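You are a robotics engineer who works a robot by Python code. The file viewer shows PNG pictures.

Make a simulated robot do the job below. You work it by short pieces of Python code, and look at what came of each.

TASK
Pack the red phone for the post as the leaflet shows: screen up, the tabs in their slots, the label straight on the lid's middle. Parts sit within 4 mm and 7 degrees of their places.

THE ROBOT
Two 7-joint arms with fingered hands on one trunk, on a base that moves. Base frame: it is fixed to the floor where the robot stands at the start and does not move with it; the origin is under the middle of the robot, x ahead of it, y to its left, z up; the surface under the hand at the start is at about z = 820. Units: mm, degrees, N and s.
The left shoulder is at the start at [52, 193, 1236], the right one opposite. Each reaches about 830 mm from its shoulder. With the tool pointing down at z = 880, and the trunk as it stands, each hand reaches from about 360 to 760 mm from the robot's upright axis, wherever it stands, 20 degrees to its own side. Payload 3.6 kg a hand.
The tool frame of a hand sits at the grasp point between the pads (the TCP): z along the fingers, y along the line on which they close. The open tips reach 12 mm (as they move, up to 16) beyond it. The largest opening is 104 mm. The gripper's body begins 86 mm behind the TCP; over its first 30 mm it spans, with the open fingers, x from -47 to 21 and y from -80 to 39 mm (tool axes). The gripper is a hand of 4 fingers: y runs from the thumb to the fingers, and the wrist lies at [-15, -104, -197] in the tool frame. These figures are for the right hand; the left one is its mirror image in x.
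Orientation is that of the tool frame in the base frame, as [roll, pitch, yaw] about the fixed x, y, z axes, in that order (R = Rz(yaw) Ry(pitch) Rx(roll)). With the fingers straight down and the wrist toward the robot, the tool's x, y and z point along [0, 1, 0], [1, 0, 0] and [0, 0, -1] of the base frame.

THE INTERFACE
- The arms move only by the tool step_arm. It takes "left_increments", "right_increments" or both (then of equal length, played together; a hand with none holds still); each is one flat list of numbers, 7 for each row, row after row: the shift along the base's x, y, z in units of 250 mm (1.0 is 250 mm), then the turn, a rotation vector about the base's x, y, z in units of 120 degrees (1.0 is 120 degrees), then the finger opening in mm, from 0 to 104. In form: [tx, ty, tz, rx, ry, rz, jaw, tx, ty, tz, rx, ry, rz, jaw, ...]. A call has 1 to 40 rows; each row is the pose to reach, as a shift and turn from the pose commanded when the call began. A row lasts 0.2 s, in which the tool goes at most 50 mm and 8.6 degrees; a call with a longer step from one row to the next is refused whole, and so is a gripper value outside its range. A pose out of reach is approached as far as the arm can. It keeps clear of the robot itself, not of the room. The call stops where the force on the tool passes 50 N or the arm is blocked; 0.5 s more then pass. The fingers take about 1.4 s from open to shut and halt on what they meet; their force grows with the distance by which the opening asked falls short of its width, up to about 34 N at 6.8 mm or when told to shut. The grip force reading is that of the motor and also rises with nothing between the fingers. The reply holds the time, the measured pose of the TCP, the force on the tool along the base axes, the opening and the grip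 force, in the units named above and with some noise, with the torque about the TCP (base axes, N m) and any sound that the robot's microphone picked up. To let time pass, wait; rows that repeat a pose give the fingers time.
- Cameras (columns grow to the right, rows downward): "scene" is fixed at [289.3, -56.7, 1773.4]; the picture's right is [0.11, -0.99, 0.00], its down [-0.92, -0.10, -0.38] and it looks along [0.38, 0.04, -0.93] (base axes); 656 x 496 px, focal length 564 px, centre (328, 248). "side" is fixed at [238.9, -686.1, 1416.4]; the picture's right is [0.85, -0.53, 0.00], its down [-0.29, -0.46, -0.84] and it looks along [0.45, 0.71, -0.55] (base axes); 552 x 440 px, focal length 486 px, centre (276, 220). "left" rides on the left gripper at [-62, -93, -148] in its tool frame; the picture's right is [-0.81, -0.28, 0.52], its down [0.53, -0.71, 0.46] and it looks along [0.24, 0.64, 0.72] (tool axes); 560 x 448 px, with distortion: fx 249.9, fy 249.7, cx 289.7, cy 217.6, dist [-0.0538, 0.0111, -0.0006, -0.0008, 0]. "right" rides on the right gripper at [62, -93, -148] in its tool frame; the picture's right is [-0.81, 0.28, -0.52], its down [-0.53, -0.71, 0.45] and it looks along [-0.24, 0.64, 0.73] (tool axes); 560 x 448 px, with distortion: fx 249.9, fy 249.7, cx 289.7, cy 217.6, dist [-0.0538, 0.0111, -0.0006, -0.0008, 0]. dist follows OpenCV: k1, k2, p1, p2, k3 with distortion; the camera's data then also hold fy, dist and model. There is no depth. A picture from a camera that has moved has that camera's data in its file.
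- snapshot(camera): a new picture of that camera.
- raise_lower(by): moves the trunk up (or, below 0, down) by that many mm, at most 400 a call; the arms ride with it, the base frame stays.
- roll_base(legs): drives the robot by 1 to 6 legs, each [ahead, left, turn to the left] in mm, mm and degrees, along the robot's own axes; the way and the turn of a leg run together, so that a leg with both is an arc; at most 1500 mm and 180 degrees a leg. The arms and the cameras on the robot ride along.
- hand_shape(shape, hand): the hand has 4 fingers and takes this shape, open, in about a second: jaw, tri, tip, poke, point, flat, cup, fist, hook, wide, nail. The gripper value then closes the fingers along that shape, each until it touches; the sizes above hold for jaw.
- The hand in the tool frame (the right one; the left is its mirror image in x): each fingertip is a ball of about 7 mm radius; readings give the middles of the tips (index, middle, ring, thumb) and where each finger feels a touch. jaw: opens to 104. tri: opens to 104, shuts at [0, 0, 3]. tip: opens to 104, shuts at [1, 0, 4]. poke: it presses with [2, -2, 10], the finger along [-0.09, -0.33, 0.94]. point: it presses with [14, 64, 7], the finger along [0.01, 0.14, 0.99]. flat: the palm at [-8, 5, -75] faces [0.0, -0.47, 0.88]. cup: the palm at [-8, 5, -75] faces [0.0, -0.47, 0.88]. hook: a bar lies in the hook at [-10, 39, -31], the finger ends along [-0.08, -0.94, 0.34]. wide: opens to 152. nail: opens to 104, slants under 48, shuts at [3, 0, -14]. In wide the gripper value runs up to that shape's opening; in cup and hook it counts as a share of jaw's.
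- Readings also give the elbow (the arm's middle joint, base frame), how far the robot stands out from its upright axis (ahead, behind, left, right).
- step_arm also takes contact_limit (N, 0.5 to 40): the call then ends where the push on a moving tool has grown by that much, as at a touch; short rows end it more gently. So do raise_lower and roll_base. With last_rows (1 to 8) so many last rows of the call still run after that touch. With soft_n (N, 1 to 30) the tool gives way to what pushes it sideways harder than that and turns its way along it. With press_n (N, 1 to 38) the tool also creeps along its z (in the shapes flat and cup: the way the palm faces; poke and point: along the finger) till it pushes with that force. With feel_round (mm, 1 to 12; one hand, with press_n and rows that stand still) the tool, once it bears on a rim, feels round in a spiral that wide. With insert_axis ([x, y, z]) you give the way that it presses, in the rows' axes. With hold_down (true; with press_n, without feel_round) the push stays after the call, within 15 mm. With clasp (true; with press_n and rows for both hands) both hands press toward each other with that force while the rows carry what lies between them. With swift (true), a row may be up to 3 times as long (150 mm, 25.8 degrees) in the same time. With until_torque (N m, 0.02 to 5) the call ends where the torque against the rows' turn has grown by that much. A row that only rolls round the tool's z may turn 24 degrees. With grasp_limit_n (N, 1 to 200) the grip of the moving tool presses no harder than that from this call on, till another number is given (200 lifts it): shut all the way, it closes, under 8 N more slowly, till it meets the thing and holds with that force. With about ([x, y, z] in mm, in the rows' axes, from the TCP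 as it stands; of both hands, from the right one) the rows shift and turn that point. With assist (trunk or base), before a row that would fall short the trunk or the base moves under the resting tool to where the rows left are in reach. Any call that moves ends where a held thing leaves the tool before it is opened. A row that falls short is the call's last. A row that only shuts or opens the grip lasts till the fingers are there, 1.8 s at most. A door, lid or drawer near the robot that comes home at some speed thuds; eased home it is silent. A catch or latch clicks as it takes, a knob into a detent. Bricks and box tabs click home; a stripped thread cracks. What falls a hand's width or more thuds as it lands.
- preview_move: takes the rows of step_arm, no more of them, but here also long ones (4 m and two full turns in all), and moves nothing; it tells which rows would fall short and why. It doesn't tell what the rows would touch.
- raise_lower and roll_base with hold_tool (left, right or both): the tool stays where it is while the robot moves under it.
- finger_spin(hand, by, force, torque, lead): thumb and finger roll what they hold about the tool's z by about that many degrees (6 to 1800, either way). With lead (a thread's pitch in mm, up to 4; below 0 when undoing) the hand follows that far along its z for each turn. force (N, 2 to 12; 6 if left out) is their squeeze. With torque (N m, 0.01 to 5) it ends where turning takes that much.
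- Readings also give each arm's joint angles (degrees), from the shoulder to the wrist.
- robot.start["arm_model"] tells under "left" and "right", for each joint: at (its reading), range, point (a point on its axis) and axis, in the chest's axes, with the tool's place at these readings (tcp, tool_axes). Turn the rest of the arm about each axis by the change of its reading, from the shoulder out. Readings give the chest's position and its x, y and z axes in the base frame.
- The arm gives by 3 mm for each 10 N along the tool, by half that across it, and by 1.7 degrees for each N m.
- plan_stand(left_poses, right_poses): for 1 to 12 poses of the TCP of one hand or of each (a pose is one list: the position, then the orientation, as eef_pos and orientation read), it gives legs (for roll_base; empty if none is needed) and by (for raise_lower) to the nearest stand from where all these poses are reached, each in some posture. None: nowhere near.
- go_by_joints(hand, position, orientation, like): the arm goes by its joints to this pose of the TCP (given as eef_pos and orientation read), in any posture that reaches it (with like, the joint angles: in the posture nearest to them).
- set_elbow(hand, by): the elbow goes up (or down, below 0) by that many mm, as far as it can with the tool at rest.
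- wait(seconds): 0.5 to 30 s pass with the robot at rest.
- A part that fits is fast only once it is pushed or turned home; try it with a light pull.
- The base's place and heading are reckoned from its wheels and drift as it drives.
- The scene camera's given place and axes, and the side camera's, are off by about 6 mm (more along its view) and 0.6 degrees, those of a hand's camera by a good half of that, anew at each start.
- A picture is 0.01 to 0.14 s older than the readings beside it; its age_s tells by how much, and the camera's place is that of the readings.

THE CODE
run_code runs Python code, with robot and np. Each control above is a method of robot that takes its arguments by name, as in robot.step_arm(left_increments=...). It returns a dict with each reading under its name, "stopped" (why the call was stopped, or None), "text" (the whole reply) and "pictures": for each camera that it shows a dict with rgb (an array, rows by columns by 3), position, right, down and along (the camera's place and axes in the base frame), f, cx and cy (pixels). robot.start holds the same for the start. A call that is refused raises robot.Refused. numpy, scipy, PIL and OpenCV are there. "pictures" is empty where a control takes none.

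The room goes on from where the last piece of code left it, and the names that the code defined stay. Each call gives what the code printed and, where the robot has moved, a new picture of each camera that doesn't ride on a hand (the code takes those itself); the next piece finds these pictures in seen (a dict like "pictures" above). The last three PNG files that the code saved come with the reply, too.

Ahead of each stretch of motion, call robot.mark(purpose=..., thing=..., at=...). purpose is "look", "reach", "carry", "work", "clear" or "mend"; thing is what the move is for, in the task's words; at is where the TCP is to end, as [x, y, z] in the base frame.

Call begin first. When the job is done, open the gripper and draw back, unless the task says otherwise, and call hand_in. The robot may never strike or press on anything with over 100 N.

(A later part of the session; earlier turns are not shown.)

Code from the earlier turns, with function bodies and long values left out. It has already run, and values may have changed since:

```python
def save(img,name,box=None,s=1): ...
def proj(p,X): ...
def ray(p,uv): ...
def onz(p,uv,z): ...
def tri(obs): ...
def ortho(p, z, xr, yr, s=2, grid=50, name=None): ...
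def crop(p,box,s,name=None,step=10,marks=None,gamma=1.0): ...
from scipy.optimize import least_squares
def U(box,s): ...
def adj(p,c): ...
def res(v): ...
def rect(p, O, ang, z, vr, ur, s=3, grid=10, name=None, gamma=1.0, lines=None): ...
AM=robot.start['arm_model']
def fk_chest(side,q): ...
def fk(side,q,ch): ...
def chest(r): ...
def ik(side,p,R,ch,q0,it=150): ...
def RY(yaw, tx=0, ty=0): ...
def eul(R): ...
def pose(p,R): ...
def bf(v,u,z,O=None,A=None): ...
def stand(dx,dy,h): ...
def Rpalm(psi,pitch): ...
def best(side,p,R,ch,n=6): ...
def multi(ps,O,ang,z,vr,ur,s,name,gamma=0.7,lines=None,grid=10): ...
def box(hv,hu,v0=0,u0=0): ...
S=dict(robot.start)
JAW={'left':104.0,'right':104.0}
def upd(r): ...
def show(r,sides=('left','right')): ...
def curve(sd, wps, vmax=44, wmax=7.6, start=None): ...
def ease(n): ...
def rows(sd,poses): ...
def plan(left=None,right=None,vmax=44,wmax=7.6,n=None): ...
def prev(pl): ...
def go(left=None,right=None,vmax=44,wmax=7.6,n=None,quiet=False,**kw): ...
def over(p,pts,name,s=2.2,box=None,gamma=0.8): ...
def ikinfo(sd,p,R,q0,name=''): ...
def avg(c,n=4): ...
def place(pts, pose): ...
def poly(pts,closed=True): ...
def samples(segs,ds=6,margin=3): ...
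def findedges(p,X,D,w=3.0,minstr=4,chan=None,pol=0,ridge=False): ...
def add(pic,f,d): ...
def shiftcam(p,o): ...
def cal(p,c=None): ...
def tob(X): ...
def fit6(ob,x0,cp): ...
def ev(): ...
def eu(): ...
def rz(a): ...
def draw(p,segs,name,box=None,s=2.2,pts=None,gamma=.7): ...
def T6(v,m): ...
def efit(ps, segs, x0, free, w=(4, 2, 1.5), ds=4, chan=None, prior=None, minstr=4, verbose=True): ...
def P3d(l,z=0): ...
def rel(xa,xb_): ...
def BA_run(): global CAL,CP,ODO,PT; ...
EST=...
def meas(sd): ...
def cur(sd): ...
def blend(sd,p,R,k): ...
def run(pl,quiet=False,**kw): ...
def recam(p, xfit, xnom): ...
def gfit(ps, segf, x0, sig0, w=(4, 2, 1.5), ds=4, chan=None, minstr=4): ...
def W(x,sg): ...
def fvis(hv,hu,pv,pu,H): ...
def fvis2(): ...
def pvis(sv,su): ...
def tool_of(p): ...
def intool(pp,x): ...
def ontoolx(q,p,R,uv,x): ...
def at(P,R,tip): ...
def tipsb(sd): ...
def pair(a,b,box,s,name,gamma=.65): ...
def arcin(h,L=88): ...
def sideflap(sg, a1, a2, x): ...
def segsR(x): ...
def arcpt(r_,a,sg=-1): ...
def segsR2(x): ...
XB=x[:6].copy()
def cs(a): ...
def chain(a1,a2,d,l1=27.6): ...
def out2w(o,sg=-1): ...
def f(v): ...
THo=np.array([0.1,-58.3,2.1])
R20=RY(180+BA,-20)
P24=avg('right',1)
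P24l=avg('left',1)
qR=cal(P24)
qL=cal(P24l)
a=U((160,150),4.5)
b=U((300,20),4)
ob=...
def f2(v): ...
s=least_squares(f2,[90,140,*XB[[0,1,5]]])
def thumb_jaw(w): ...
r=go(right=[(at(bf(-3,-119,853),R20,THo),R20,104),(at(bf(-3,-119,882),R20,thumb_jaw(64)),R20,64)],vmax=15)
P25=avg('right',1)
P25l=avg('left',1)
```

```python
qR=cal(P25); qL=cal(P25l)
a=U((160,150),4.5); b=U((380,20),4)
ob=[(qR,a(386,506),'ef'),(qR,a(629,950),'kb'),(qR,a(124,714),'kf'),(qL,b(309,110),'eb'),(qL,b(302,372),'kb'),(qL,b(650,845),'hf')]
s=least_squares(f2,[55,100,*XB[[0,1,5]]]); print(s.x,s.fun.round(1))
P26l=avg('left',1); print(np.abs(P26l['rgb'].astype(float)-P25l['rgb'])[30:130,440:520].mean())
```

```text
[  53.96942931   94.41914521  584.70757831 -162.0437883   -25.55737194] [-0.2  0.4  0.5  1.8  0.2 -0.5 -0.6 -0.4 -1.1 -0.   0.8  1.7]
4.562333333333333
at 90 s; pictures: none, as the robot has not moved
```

```python
BO=np.array([585.0,-161.3]); BA=-25.0
def hinge(sg): return bf(0,sg*95.8,820.8)
def ballpath(sg,v,a1,a2,d,off): return hinge(sg)+v*ev()+out2w(chain(a1,a2,d)+off*cs(a2-90),sg)
sch=[(56,97,40,8,-20,62,0),(64,110,39,8,-19,58,2),(73,126,37,8,-17,52,5),(82,143,35,8,-15,46,8),(89,159,33,8.5,-13,40,10),(92,172,31,9.5,-11,36,12),(93,180,30,10.5,-10,36,12)]
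ps=[]
for a1,a2,d_,off,tl,w,v in sch:
    Rk=RY(180+BA,tl); ps.append((at(ballpath(-1,v,a1,a2,d_,off),Rk,thumb_jaw(w)),Rk,w))
robot.mark(purpose='work',thing='right side flap of the box',at=[float(v) for v in ps[-1][0]])
r=run({'right':ps+[ps[-1]]}); tipsb('right')
p,R=cur('right')
r=run({'right':[(p,R,36)]*5},press_n=16,hold_down=True); tipsb('right')
P27=avg('right',1); P27l=avg('left',1)
crop(P27,(130,150,400,420),4,'a.png',gamma=.65); crop(P27l,(300,20,560,280),4,'b.png',gamma=.65)
```

```text
t 92.1 stopped None
  right [579.6, -202.5, 866.6] [170.0, -0.4, 154.9] F [0.3, 0.9, 1.7] M [-0.04, 0.03, -0.03] w 34.5 0.0 
     q [20.5, 15.7, -2.0, 119.6, 54.4, -86.2, -46.3] elb [267.8, -375.1, 935.3] tips [[5.9, 25.3, 3.9], [-10.6, 25.8, 3.6], [-27.5, 26.6, 0.2], [0.1, -27.7, 3.4]]
  > left_still pressing with: 12
  > left_touch: [[-8.5, 44.3, 12.3], [6.8, 43.3, 11.6], -, [-1.7, -45.7, 12.2]]
  > right_touch: [-, -, -, [4.1, -30.7, 12.0]]
  > right joints allow a turn about the tool's z of: [40.0, -220.0]
right thumb [ 12.3 -66.3 858.4] index [  6.7 -14.  867.2]
t 93.8 stopped None
  right [578.6, -203.4, 864.6] [170.6, 0.0, 154.9] F [-1.8, -4.3, 15.8] M [-0.44, 0.28, 0.01] w 34.0 0.1 
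     q [20.8, 15.9, -2.5, 119.7, 53.7, -86.4, -45.9] elb [272.0, -373.7, 934.7] tips [[5.9, 25.3, 3.9], [-10.6, 25.8, 3.6], [-27.5, 26.6, 0.2], [-1.0, -26.6, 4.1]]
  > left_mean force: [1.57, 0.64, 11.0]
  > left_still pressing with: 12
  > left_touch: [[-9.1, 43.6, 12.4], [7.5, 43.3, 12.4], -, [-2.4, -46.2, 11.2]]
  > right_mean force: [-1.57, -2.71, 14.02]
  > right_still pressing with: 16
  > right_touch: [-, -, -, [4.4, -30.5, 12.2]]
  > right joints allow a turn about the tool's z of: [40.0, -220.0]
right thumb [ 12.9 -66.4 856.2] index [  6.1 -15.3 864.9]
at 94 s; pictures: scene, side, a.png, b.png
```

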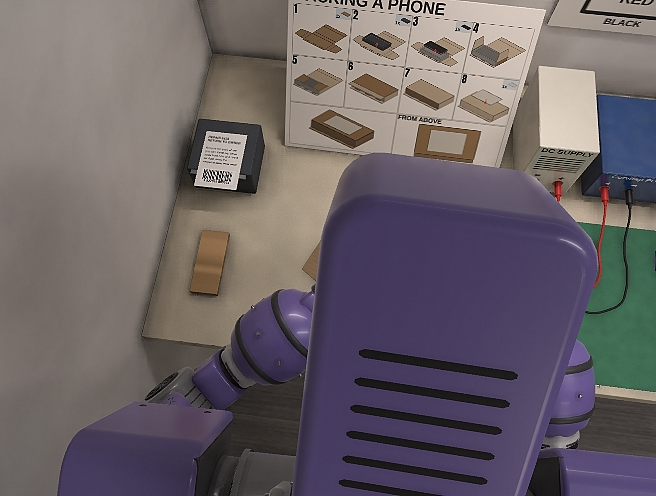

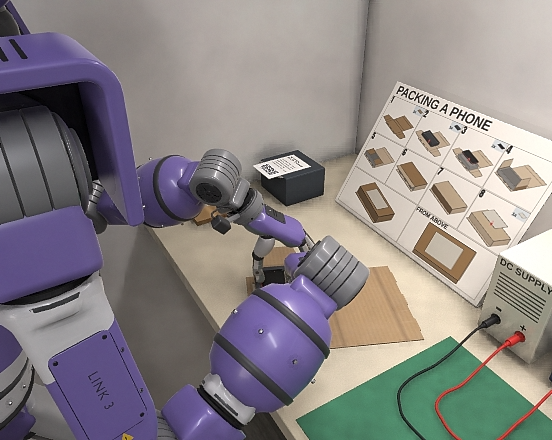

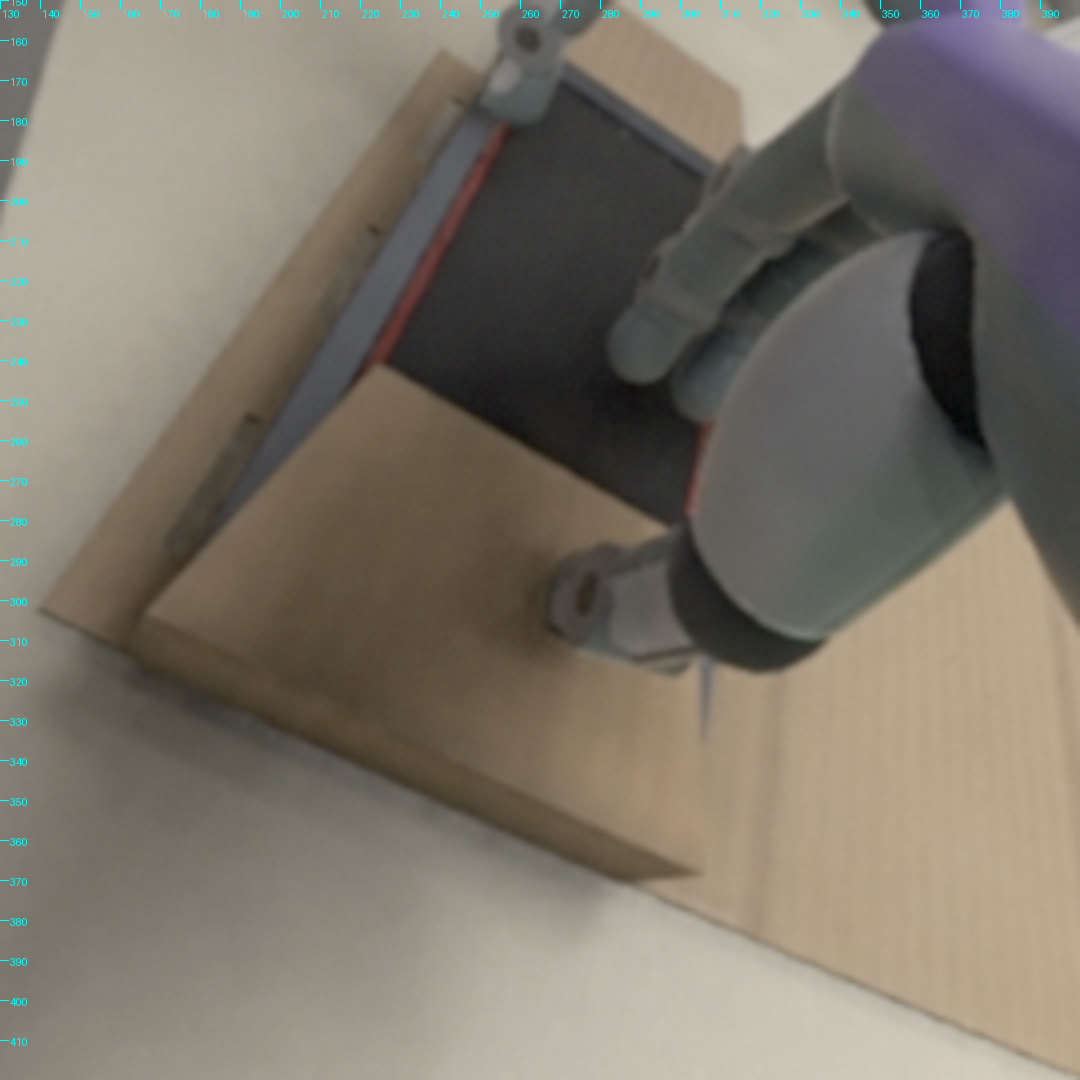

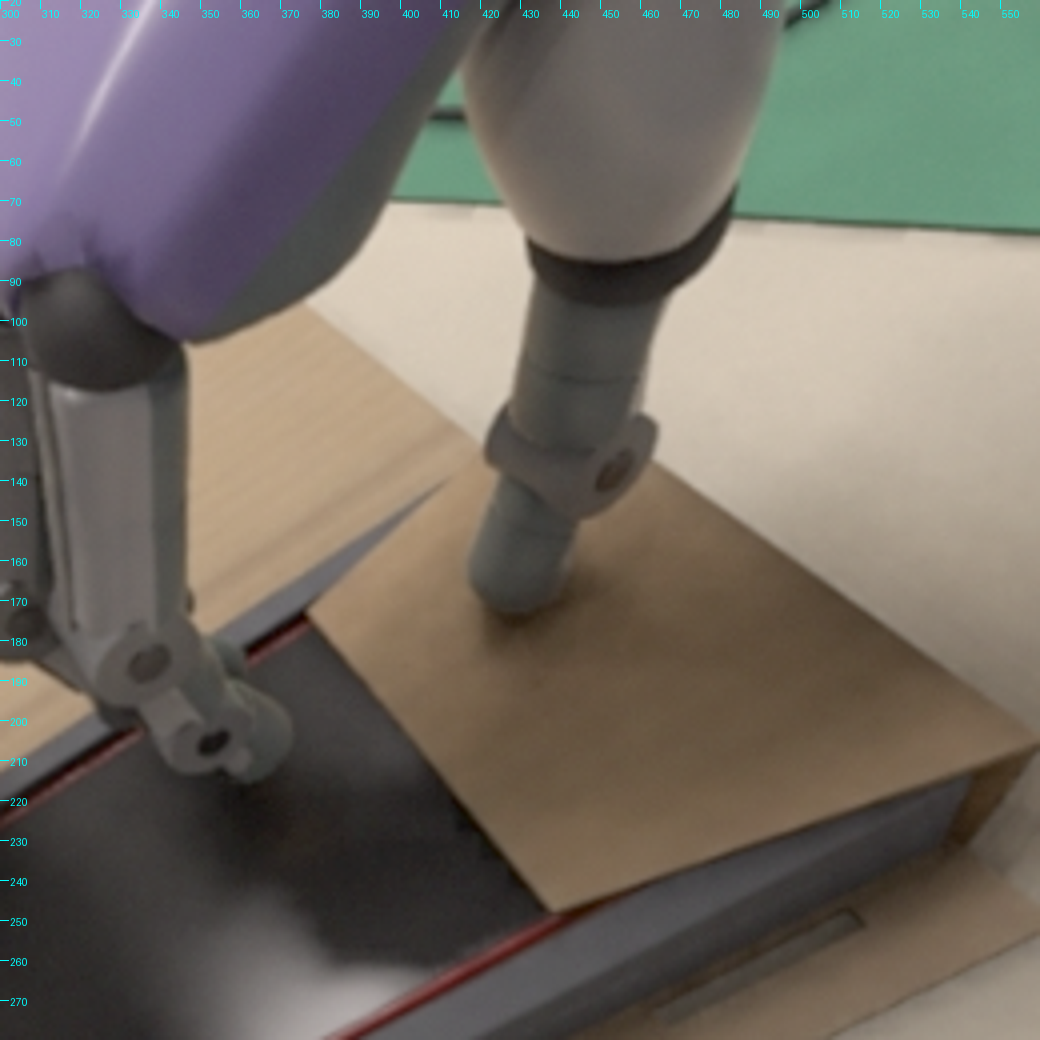

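```python
qR=cal(P27); qL=cal(P27l)
a=U((130,150),4); b=U((300,20),4)
ob=[(qR,a(380,361),'ef'),(qR,a(703,872),'kb'),(qR,a(143,613),'kf'),(qR,a(620,881),'hb'),(qL,b(553,913),'ef'),(qL,b(305,609),'eb'),(qL,b(1042,742),'kf'),(qL,b(963,848),'hf')]
s=least_squares(f2,[80,180,*XB[[0,1,5]]]); print(s.x,s.fun.round(1))
```

```text
[  82.27492618  179.94510722  584.84162685 -160.64311742  -24.66044724] [-1.5 -0.4 -0.2  0.9 -1.1  0.6 -0.4  0.1 -0.5 -0.5 -1.3  0.4 -0.9  0.3
 -0.2 -0.4]
at 94 s; pictures: none, as the robot has not moved
```

```python
BO=np.array([585.0,-161.0]); BA=-24.8
RL=lambda t: RY(BA,t)
robot.mark(purpose='reach',thing='left side flap of the box',at=[float(v) for v in bf(0,166,818)])
p,R=cur('left')
r=go(left=[(p+[0,0,25]+8*eu(),R,80),(bf(0,125,890),RY(25),100),(bf(0,166,862),RL(-5),104)])
r=upd(robot.hand_shape(shape='nail',hand='left')); JAW['left']=104; show(r,['left'])
r=go(left=[(bf(0,164,845),RL(-5),54)],n=4); tipsb('left')
P28=avg('right',1); P28l=avg('left',1)
crop(P28,(200,60,400,260),5,'a.png',gamma=.65); crop(P28l,(0,0,560,448),2,'b.png',gamma=.65,step=20)
```

```text
t 95.5 stopped stopped in row 7 (left hand): the arm was blocked (forearm on something outside); the commanded pose is now the measured one
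  left [630.3, -64.7, 884.2] [179.9, 0.5, 35.7] F [0.6, 0.0, -0.7] M [0.01, -0.02, 0.02] w 95.8 0.0 
     q [47.2, 28.8, -39.3, 114.0, 44.7, -75.2, -4.4] elb [390.3, 227.8, 992.0] tips [[-5.8, 56.9, 2.4], [10.4, 55.9, 4.5], [27.0, 58.5, 0.5], [0.1, -57.7, 2.7]]
  > right_touch: [-, -, -, [3.4, -26.3, 11.7]]
  > left joints allow a turn about the tool's z of: [190.0, -120.0]
  > the left forearm leant on something, up to 24 N
  > stops so far: 1
  > stopped in row 7 (left hand): the arm was blocked (forearm on something outside); the commanded pose is now the measured one
t 96.7 stopped None
  left [630.4, -64.8, 884.3] [179.8, 0.5, 35.7] F [-0.4, -0.6, -1.3] M [-0.02, 0.01, 0.02] w 92.3 0.1 
     q [47.2, 28.7, -39.3, 114.0, 44.7, -75.1, -4.3] elb [390.3, 227.8, 992.0] tips [[-0.4, 58.6, 1.5], [8.2, -3.2, -45.0], [25.2, -6.9, -50.2], [-0.4, -58.8, 2.0]]
  > right_touch: [-, -, -, [4.4, -28.9, 11.3]]
  > the left forearm leant on something, up to 14 N
  > stops so far: 1
Traceback (most recent call last):
  File "code62", line 8, in <module>
    r=go(left=[(bf(0,164,845),RL(-5),54)],n=4); tipsb('left')
  File "code12", line 54, in go
    def go(left=None,right=None,vmax=44,wmax=7.6,n=None,quiet=False,**kw): return run(plan(left,right,vmax,wmax,n),quiet,**kw)
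                                                                                  ~~~^^^^^^^^^^^^^^^^^^^^^^^^^^^^^^^^^^^^^^^^^
  File "code28", line 9, in run
    r=upd(robot.step_arm(**{sd+'_increments':rows(sd,ps) for sd,ps in pl.items()},**kw))
          ~~~~~~~~~~~~~~^^^^^^^^^^^^^^^^^^^^^^^^^^^^^^^^^^^^^^^^^^^^^^^^^^^^^^^^^^^^^^^
Refused: row 1 steps farther than a row can; nothing moved
at 97 s; pictures: scene, side
```

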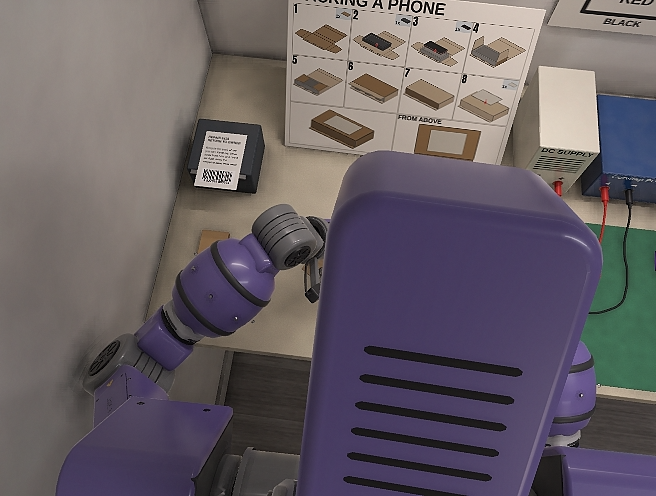

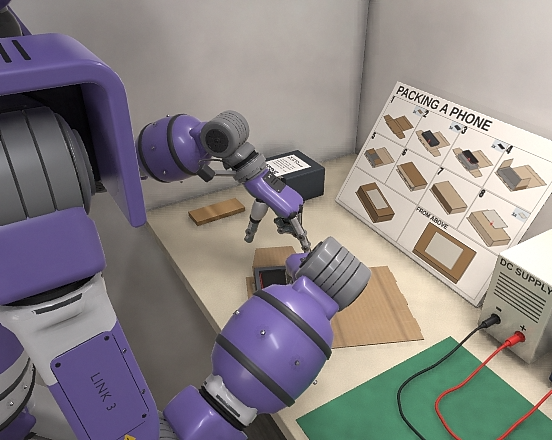

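```python
def swivel(sd,p,R,q0,name=''):
    # list postures along the elbow circle
    ch=chest(S); q,e,pts=ik(sd,np.array(p,float),R,ch,q0); out=[(q.copy(),pts[3])]; rg=np.array(AM[sd]['range'])
    for sgn in (1,-1):
        qq=q.copy(); last=None
        for k in range(14):
            pp,RR,pts,axs=fk(sd,qq,ch); J=np.r_[np.cross(axs,pp-pts).T/200,axs.T]; n=np.linalg.svd(J)[2][-1]
            if last is None: n=n*sgn*np.sign(n[2])
            else: n=n*np.sign(n@last)
            last=n; qn,e,pts=ik(sd,np.array(p,float),R,ch,np.clip(qq+n*12,rg[:,0]+1,rg[:,1]-1))
            if e>3e-3 or np.abs(qn-qq).max()<2: break
            qq=qn; out.append((qq.copy(),pts[3]))
    out.sort(key=lambda o:o[1][1]); print(name)
    for q_,e_ in out:
        if abs(e_[1])<330 or sd=='right': print('   ',q_.round(),e_.round())
swivel('left',*meas('left'),S['left_joint angles'],'now')
swivel('left',bf(0,166,818),RL(-5),S['left_joint angles'],'flap')
print(S['chest position'],S['robot x, y, heading'])
```

```text
now
    [  32.  -21.    3.  114.   10. -103.  -53.] [327. -16. 954.]
    [  31.  -14.   -1.  114.   16. -101.  -46.] [328.  15. 944.]
    [ 32.  -8.  -6. 114.  21. -99. -40.] [331.  48. 938.]
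    [ 33.  -1. -11. 114.  26. -96. -33.] [337.  81. 937.]
    [ 34.   5. -16. 114.  31. -93. -27.] [344. 114. 940.]
    [ 37.  12. -21. 114.  35. -89. -21.] [354. 146. 947.]
    [ 39.  18. -27. 114.  39. -84. -15.] [365. 176. 959.]
    [ 43.  24. -33. 114.  42. -80.  -9.] [377. 204. 974.]
    [ 47.  29. -39. 114.  45. -75.  -4.] [390. 227. 993.]
    [ 124.   31. -138.  114.   32.  -21.   71.] [ 523.  234. 1278.]
    [ 121.   33. -134.  114.   38.  -23.   63.] [ 519.  245. 1264.]
    [ 52.  33. -46. 114.  47. -70.   0.] [ 403.  246. 1013.]
    [ 118.   36. -129.  114.   43.  -26.   55.] [ 513.  256. 1248.]
    [ 57.  37. -54. 114.  49. -66.   5.] [ 415.  262. 1034.]
    [ 113.   38. -123.  114.   47.  -29.   47.] [ 507.  267. 1229.]
    [ 63.  40. -61. 114.  51. -61.   9.] [ 428.  274. 1057.]
    [ 108.   41. -116.  114.   50.  -33.   41.] [ 499.  276. 1209.]
    [ 70.  42. -69. 114.  52. -57.  13.] [ 440.  282. 1079.]
    [ 102.   43. -109.  114.   51.  -37.   35.] [ 490.  283. 1188.]
    [ 76.  44. -77. 114.  52. -53.  17.] [ 451.  287. 1101.]
    [  96.   44. -101.  114.   52.  -41.   30.] [ 481.  288. 1166.]
    [ 83.  44. -85. 114.  53. -49.  21.] [ 461.  290. 1122.]
    [ 89.  44. -93. 114.  53. -45.  26.] [ 471.  290. 1144.]
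flap
    [  52.    0.   -0.   70.   42. -114. -102.] [431.  94. 983.]
    [  52.    2.   -3.   70.   45. -113. -100.] [431. 102. 983.]
    [  52.    6.  -10.   70.   53. -109.  -97.] [432. 123. 986.]
    [  53.   11.  -16.   70.   60. -105.  -94.] [434. 142. 991.]
    [  55.   15.  -24.   70.   67. -101.  -92.] [438. 161. 998.]
    [ 57.  19. -31.  70.  74. -96. -90.] [ 443.  179. 1008.]
    [ 60.  22. -39.  70.  81. -92. -89.] [ 448.  195. 1020.]
    [ 108.   25. -134.   70.  163.  -51. -115.] [ 536.  206. 1199.]
    [ 63.  26. -46.  70.  87. -87. -89.] [ 455.  208. 1033.]
    [ 107.   26. -132.   70.  160.  -51. -114.] [ 534.  210. 1195.]
    [ 104.   28. -126.   70.  153.  -53. -109.] [ 528.  219. 1183.]
    [ 67.  28. -55.  70.  93. -83. -89.] [ 462.  219. 1048.]
    [ 100.   30. -118.   70.  145.  -55. -105.] [ 522.  227. 1170.]
    [ 71.  30. -63.  70.  99. -78. -89.] [ 469.  228. 1063.]
    [  97.   32. -111.   70.  138.  -57. -102.] [ 515.  233. 1156.]
    [ 75.  32. -71.  70. 105. -74. -90.] [ 477.  234. 1079.]
    [  93.   33. -103.   70.  131.  -60.  -98.] [ 508.  237. 1141.]
    [ 79.  33. -79.  70. 111. -70. -92.] [ 485.  238. 1095.]
    [ 88.  33. -96.  70. 124. -63. -96.] [ 500.  239. 1126.]
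    [ 84.  33. -87.  70. 118. -66. -93.] [ 493.  240. 1110.]
[227.6, -100.2, 1243.7] [196.4, -97.0, -0.1]
at 97 s; pictures: none, as the robot has not moved
```

```python
robot.mark(purpose='mend',thing='left elbow at the wall',at=[float(v) for v in meas('left')[0]])
r=upd(robot.set_elbow(hand='left',by=-52)); show(r)
EST['left']=meas('left'); EST['right']=meas('right')
def simpath(sd,poses,q0=None,every=2):
    q=np.array(S[sd+'_joint angles'] if q0 is None else q0,float); ch=chest(S); out=[]
    for i,(p,R,j) in enumerate(poses):
        q,e,pts=ik(sd,np.array(p,float),R,ch,q); out.append((q,e,pts[3]))
        if every and (i%every==0 or i==len(poses)-1): print('   ',i,q.round(),round(e,3),pts[3].round())
    return out
# check on the move that was just made
st=(np.array([609,-117,857.]),RY(64.9),73)
f_,L=curve('left',[(st[0]+[0,0,25]+8*eu(),st[1],80),(bf(0,125,890),RY(25),100),(bf(0,166,862),RL(-5),104)],start=st)
simpath('left',[f_(s_) for s_ in np.linspace(0,.5,8)],[38.8,15.5,-46.1,117.2,8,-83.3,27.3])
pl=plan(left=[(bf(0,140,885),RY(10),100),(bf(0,166,850),RL(-5),54)]); print('next'); simpath('left',pl['left']); prev(pl)
```

```text
t 99.4 stopped None
  left [632.3, -63.1, 883.0] [-179.9, 0.4, 35.8] F [1.2, 0.1, -0.2] M [-0.02, -0.04, 0.02] w 91.9 0.1 
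     q [36.0, 9.3, -19.3, 113.9, 33.0, -90.5, -22.8] elb [351.3, 132.9, 943.6] tips [[-0.4, 58.6, 1.5], [9.3, -3.9, -46.9], [24.2, -6.3, -55.0], [0.1, -59.8, 1.9]]
  right [579.9, -204.6, 866.4] [170.9, -0.2, 154.9] F [-0.2, 0.6, 1.0] M [0.0, 0.01, 0.03] w 37.3 0.1 
     q [20.9, 16.0, -2.5, 119.7, 53.8, -86.5, -45.8] elb [271.5, -373.7, 938.8] tips [[5.9, 25.3, 3.9], [-10.6, 25.8, 3.6], [-27.5, 26.6, 0.2], [-0.4, -27.3, 3.1]]
  > right_touch: [-, -, -, [3.7, -30.4, 11.9]]
  > the left forearm leant on something, up to 13 N
  > stops so far: 1
    0 [ 39.  15. -46. 117.   8. -84.  27.] 0.0 [358. 156. 951.]
    2 [ 43.  20. -42. 120.  21. -84.  19.] 0.0 [376. 183. 966.]
    4 [ 46.  26. -40. 117.  37. -78.   4.] 0.0 [386. 216. 985.]
    6 [ 50.  31. -39. 112.  52. -75. -12.] 0.0 [ 398.  238. 1003.]
    7 [ 52.  32. -39. 108.  59. -74. -21.] 0.0 [ 404.  244. 1011.]
next
    0 [ 37.  10. -19. 112.  37. -91. -27.] 0.0 [357. 142. 948.]
    2 [ 42.  14. -18. 106.  48. -93. -40.] 0.0 [379. 161. 961.]
    4 [ 47.  16. -19.  98.  58. -96. -53.] 0.0 [400. 172. 975.]
    6 [ 51.  17. -20.  88.  66. -99. -69.] 0.0 [419. 175. 989.]
    8 [  56.   16.  -23.   77.   69. -102.  -84.] 0.0 [ 438.  172. 1001.]
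    9 [  57.   16.  -24.   74.   70. -103.  -87.] 0.0 [ 442.  170. 1004.]
rows {'left': 10} every row is in reach
left fingertips at the last pose, as now bent (base frame): [[628.0, -64.0, 854.0], [665.0, -8.0, 897.0], [681.0, -11.0, 905.0], [678.0, 43.0, 843.0]]
at 100 s; pictures: scene, side
```

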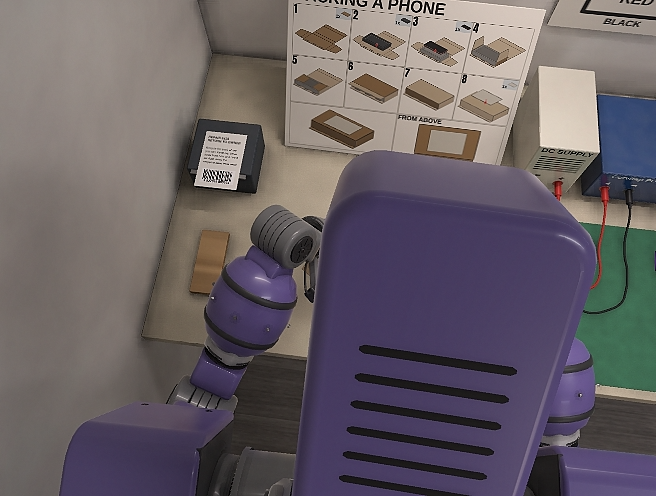

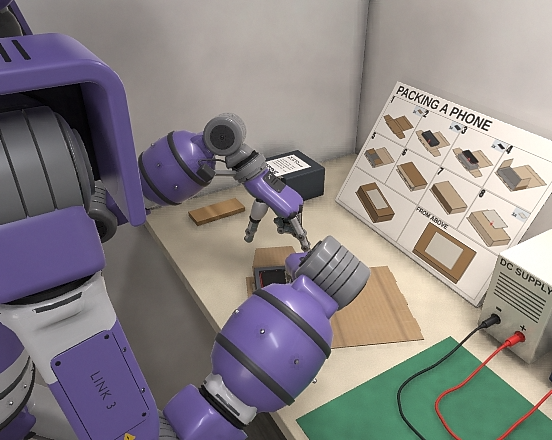

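```python
def safe(pl):
    if 'left' in pl:
        o=simpath('left',pl['left'],every=0); m=max(e[2][1] for e in o); print('left elbow y max',round(m),'err',round(max(e[1] for e in o),3),'q end',o[-1][0].round())
        assert m<208
    return pl
robot.mark(purpose='reach',thing='left side flap of the box',at=[float(v) for v in bf(0,166,818)])
r=run(safe(plan(left=[(bf(0,140,885),RY(10),90),(bf(0,162,845),RL(-5),54)]))); tipsb('left')
p,R=cur('right')
r=run({'right':[(p,R,36)]*4},press_n=18,hold_down=True); show(r,['left'])
P28=avg('right',1); P28l=avg('left',1)
crop(P28,(200,60,400,260),5,'a.png',gamma=.65); crop(P28l,(0,0,560,448),2,'b.png',gamma=.65,step=20)
```

```text
left elbow y max 175 err 0.0 q end [  56.   16.  -25.   74.   70. -102.  -87.]
t 103.6 stopped None
  left [651.1, -13.2, 844.9] [175.0, -0.3, -25.0] F [0.3, -0.4, -0.1] M [0.03, 0.01, 0.02] w 58.4 17.2 
     q [56.0, 16.8, -25.5, 75.1, 70.8, -101.8, -86.7] elb [439.5, 172.5, 1002.6] tips [[-0.3, 31.4, -5.9], [9.8, -4.1, -48.1], [24.8, -7.1, -55.7], [0.2, -31.7, -7.9]]
  > right_touch: [-, -, -, [4.0, -29.6, 12.3]]
  > left joints allow a turn about the tool's z of: [110.0, -150.0]
  > stops so far: 1
left thumb [ -1.7 194.2 850. ] index [ -2.4 131.1 853.5]
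t 104.9 stopped None
  right [579.9, -204.1, 865.9] [171.2, 0.0, 154.9] F [-1.1, -3.3, 15.7] M [-0.42, 0.26, 0.03] w 35.8 0.0 
     q [21.1, 16.1, -3.0, 119.5, 53.3, -86.5, -45.5] elb [270.4, -376.5, 939.7] tips [[5.9, 25.3, 3.9], [-10.6, 25.8, 3.6], [-27.5, 26.6, 0.2], [-0.8, -25.3, 3.4]]
  > left_mean force: [-0.02, -0.19, -0.35]
  > right_mean force: [-0.74, -2.45, 15.26]
  > right_still pressing with: 18
  > right_touch: [-, -, -, [3.8, -29.4, 11.9]]
  > right joints allow a turn about the tool's z of: [40.0, -230.0]
  > stops so far: 1
t 104.9 stopped None
  left [650.7, -13.1, 844.4] [174.9, -0.1, -24.7] F [-0.8, -0.1, -0.5] M [0.0, -0.02, -0.01] w 53.9 0.1 
     q [56.0, 16.8, -25.5, 74.9, 70.7, -101.8, -86.7] elb [439.9, 171.8, 1003.0] tips [[-0.8, 33.9, -9.3], [9.2, -5.1, -47.5], [25.2, -7.0, -55.2], [0.9, -34.9, -10.6]]
  > left_mean force: [-0.02, -0.19, -0.35]
  > right_mean force: [-0.74, -2.45, 15.26]
  > right_still pressing with: 18
  > right_touch: [-, -, -, [3.8, -29.4, 11.9]]
  > right joints allow a turn about the tool's z of: [40.0, -230.0]
  > stops so far: 1
at 105 s; pictures: scene, side, a.png, b.png
```

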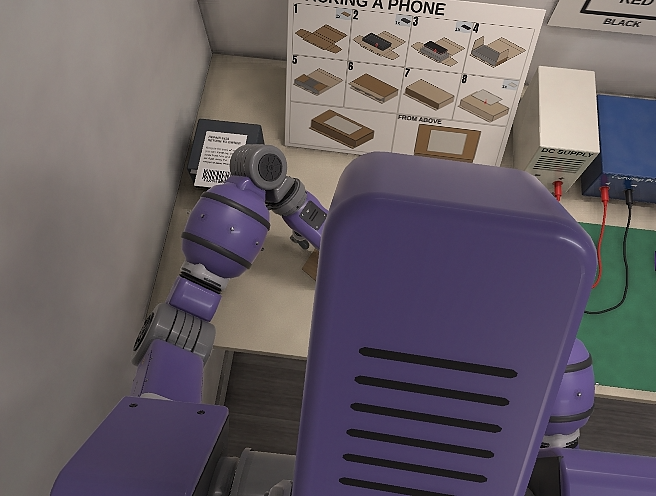

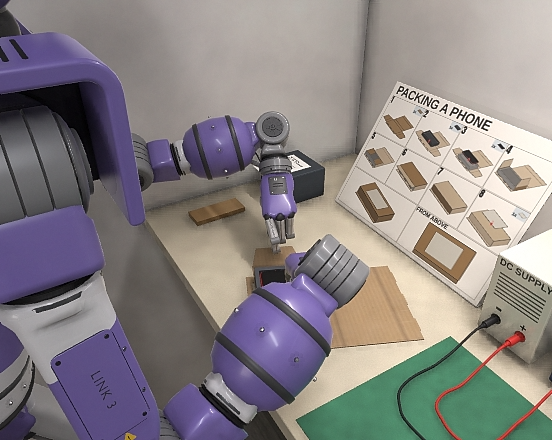

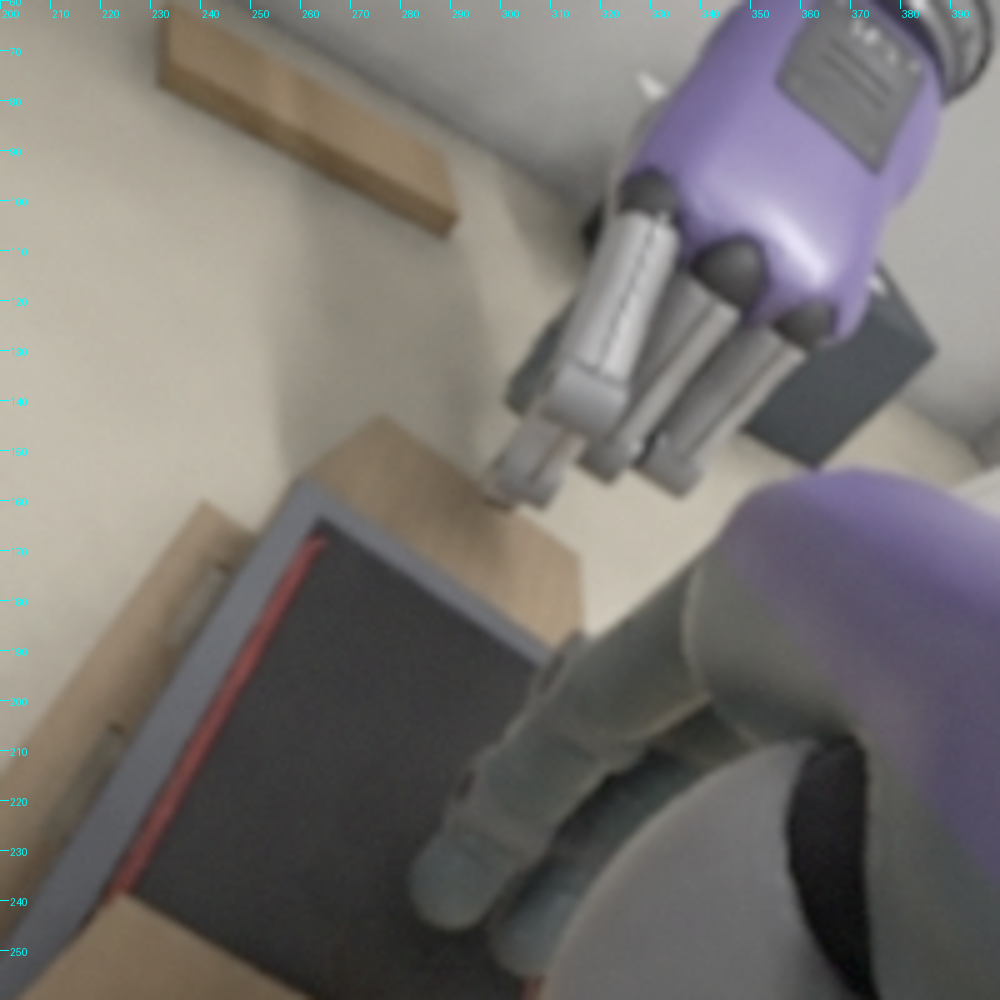

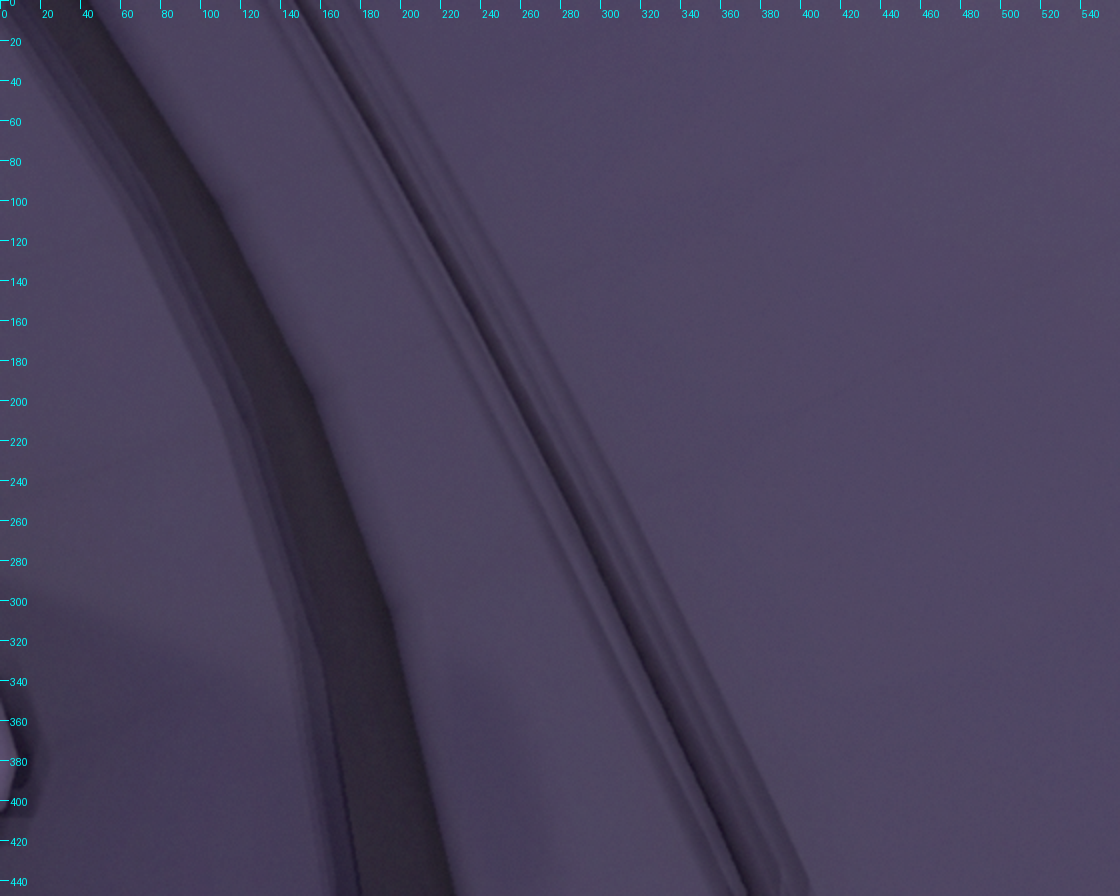

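```python
THl=np.array([0.6,-34.9,-10.6]); Rl=RL(-5)
r=go(left=[(at(bf(0,195,838),Rl,THl),Rl,54),(at(bf(0,194,830.3),Rl,THl),Rl,54)],vmax=12,quiet=True); tipsb('left')
robot.mark(purpose='work',thing='left side flap of the box',at=[float(v) for v in at(bf(0,185,829),Rl,THl)])
p,R=cur('left')
r=run({'left':[(p,R,54)]*5},press_n=4); tipsb('left')
```

```text
left thumb [-6.000e-01  1.916e+02  8.318e+02] index [ -2.2 122.9 836.6]
t 107.5 stopped None
  left [650.0, -18.4, 820.6] [175.2, 0.0, -24.8] F [0.4, 1.0, 3.5] M [0.08, -0.09, 0.02] w 53.9 0.0 
     q [55.2, 15.8, -26.6, 71.4, 69.3, -99.1, -89.6] elb [435.2, 168.5, 994.9] tips [[-0.8, 33.9, -9.3], [9.2, -5.1, -47.5], [25.2, -7.0, -55.2], [-0.3, -35.7, -11.1]]
  > left_mean force: [0.43, 0.73, 2.33]
  > left_touch: [-, -, -, [3.8, -30.9, -2.1]]
  > right_mean force: [-0.16, -1.53, 16.96]
  > right_still pressing with: 18
  > right_touch: [-, -, -, [3.8, -28.8, 10.9]]
  > left joints allow a turn about the tool's z of: [100.0, -140.0]
  > stops so far: 1
left thumb [ -1.1 193.2 828.7] index [ -1.6 123.7 832.7]
at 108 s; pictures: scene, side
```

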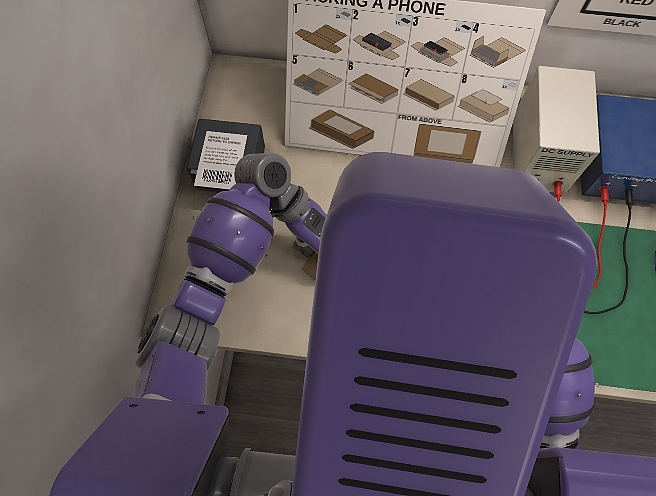

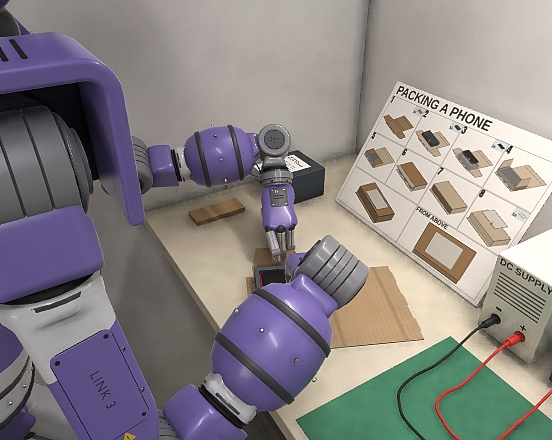

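```python
p,R=cur('left'); u0=tob(p)[1]
r=run({'left':[(p-d*eu(),R,54) for d in (1.5,3,4.5,6,7.2,8.4,9.5,9.5,9.5)]},press_n=4,contact_limit=5); tipsb('left')
p,R=meas('left'); print(S.get('left_touch'))
def touchb(sd):
    p,R=meas(sd)
    for t in S.get(sd+'_touch') or []:
        if t is not None and not isinstance(t,str): print('touch',tob(p+R@np.array(t,float)).round(1))
touchb('left')
```

```text
t 109.4 stopped stopped in row 7 (left hand): the force on the tool changed by as much as was asked; the commanded pose now lies on the row's line, as far along as the tool got
  left [648.4, -22.4, 821.7] [175.5, -0.1, -24.7] F [1.5, 2.6, 0.5] M [-0.04, 0.01, 0.04] w 54.3 0.1 
     q [55.0, 15.6, -26.9, 72.5, 68.9, -99.0, -88.6] elb [436.5, 164.2, 996.3] tips [[-0.8, 33.9, -9.3], [9.2, -5.1, -47.5], [25.2, -7.0, -55.2], [-0.9, -35.4, -9.9]]
  > left_touch: [-, -, -, [2.6, -31.9, -0.8]]
  > right_still pressing with: 18
  > right_touch: [-, -, -, [4.4, -30.7, 12.2]]
  > left joints allow a turn about the tool's z of: [110.0, -140.0]
  > stops so far: 1
  > stopped in row 7 (left hand): the force on the tool changed by as much as was asked; the commanded pose now lies on the row's line, as far along as the tool got
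left thumb [ -1.6 188.5 828.8] index [ -1.3 119.3 833.6]
[None, None, None, [2.6, -31.9, -0.8]]
touch [  2.  184.3 820. ]
at 109 s; pictures: scene, side
```

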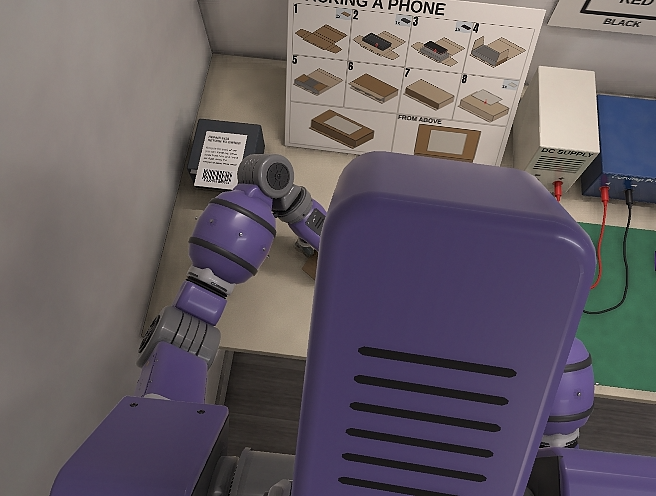

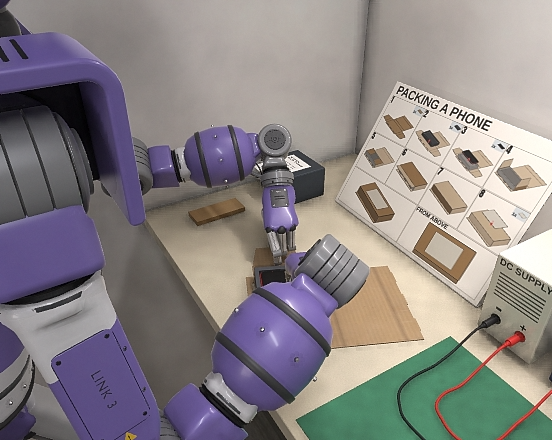

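```python
p,R=cur('left'); pA=p-out2w(chain(0,0,58.4),1)
sch=[(0,0,56.8),(1,3,56.8),(3,9,56.8),(5,18,56.8),(5,28,56.8),(3,39,56.8),(0,50,56.8),(0,60,56.8),(0,68,56.8),(0,68,56.8)]
robot.mark(purpose='work',thing='left side flap of the box',at=[float(v) for v in pA+out2w(chain(0,68,56.8),1)])
r=run(safe({'left':[(pA+out2w(chain(a1,a2,d_),1),R,54) for a1,a2,d_ in sch]})); tipsb('left'); touchb('left')
P29=avg('right',1); crop(P29,(200,60,400,260),5,'a.png',gamma=.65)
```

```text
left elbow y max 167 err 0.001 q end [  55.   14.  -27.   84.   70. -103.  -77.]
t 111.7 stopped None
  left [631.3, -56.7, 875.6] [175.5, -0.1, -24.7] F [0.1, 2.2, 2.5] M [0.08, -0.05, 0.06] w 53.7 0.1 
     q [56.3, 16.0, -29.9, 84.2, 72.5, -100.8, -75.7] elb [441.7, 162.1, 1001.4] tips [[-0.8, 33.9, -9.3], [9.2, -5.1, -47.5], [25.2, -7.0, -55.2], [-0.1, -34.2, -11.3]]
  > left_touch: [-, -, -, [0.6, -30.3, -2.1]]
  > right_still pressing with: 18
  > right_touch: [-, -, -, [3.7, -28.9, 12.1]]
  > left joints allow a turn about the tool's z of: [120.0, -160.0]
  > stops so far: 1
left thumb [ -1.9 149.1 884.2] index [ -2.5  81.  887.5]
touch [ -1.2 144.5 875.3]
at 112 s; pictures: scene, side, a.png
```

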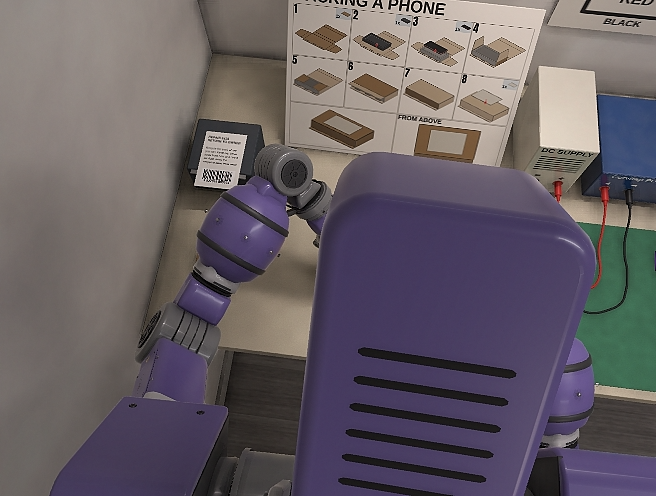

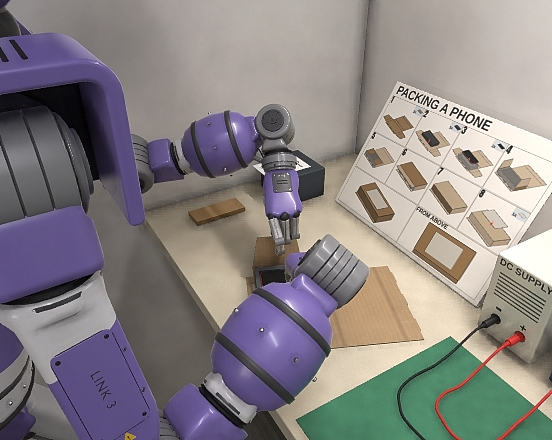

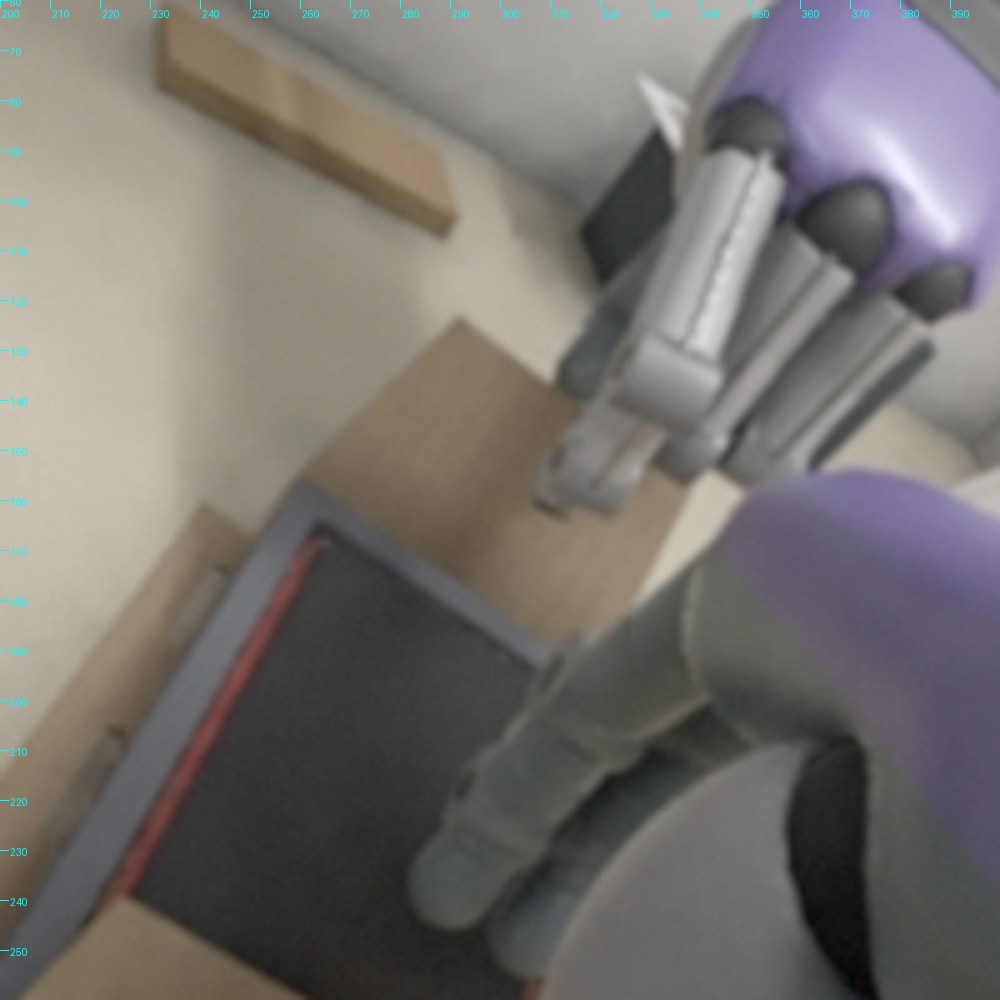

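```python
p,R=cur('left'); pA=p-out2w(chain(0,68,56.8),1)
sch=[(0,74,56.4),(0,84,56.2),(0,93,56.2),(0,98,56.2),(0,98,56.2)]
r=run(safe({'left':[(pA+out2w(chain(a1,a2,d_),1),R,54) for a1,a2,d_ in sch]})); tipsb('left'); touchb('left')
sch=[(0,90,57),(0,75,60),(0,62,66),(0,54,74)]
r=run(safe({'left':[(pA+out2w(chain(a1,a2,d_),1),R,54) for a1,a2,d_ in sch]})); tipsb('left')
P30=avg('right',1); crop(P30,(200,60,400,260),5,'a.png',gamma=.65)
```

```text
left elbow y max 164 err 0.001 q end [  55.   14.  -31.   87.   71. -100.  -72.]
t 113.0 stopped None
  left [619.8, -83.0, 878.2] [175.4, -0.1, -24.7] F [-0.4, 0.8, 0.6] M [0.09, -0.03, 0.02] w 54.3 0.1 
     q [55.4, 13.8, -31.5, 86.9, 71.1, -99.9, -72.1] elb [440.3, 153.7, 994.3] tips [[-0.8, 33.9, -9.3], [9.2, -5.1, -47.5], [25.2, -7.0, -55.2], [0.2, -35.0, -10.2]]
  > left_touch: [-, -, -, [-0.1, -30.8, -4.4]]
  > right_still pressing with: 18
  > right_touch: [-, -, -, [3.9, -29.4, 12.5]]
  > left joints allow a turn about the tool's z of: [120.0, -150.0]
  > stops so far: 1
left thumb [ -1.  121.1 885.6] index [ -1.9  52.4 890.2]
touch [ -1.3 116.5 880.1]
left elbow y max 175 err 0.0 q end [  58.   18.  -29.   83.   74. -102.  -77.]
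t 114.3 stopped None
  left [644.2, -36.6, 882.8] [175.5, -0.2, -24.8] F [0.5, 0.7, 0.1] M [-0.01, -0.01, 0.0] w 54.1 0.1 
     q [57.9, 17.6, -28.8, 82.1, 74.3, -102.1, -77.8] elb [444.2, 177.2, 1009.9] tips [[-0.8, 33.9, -9.3], [9.2, -5.1, -47.5], [25.2, -7.0, -55.2], [-0.8, -34.6, -10.1]]
  > right_still pressing with: 18
  > right_touch: [-, -, -, [4.1, -29.6, 12.0]]
  > left joints allow a turn about the tool's z of: [120.0, -180.0]
  > stops so far: 1
left thumb [7.000e-01 1.730e+02 8.902e+02] index [7.000e-01 1.047e+02 8.947e+02]
at 114 s; pictures: scene, side, a.png
```

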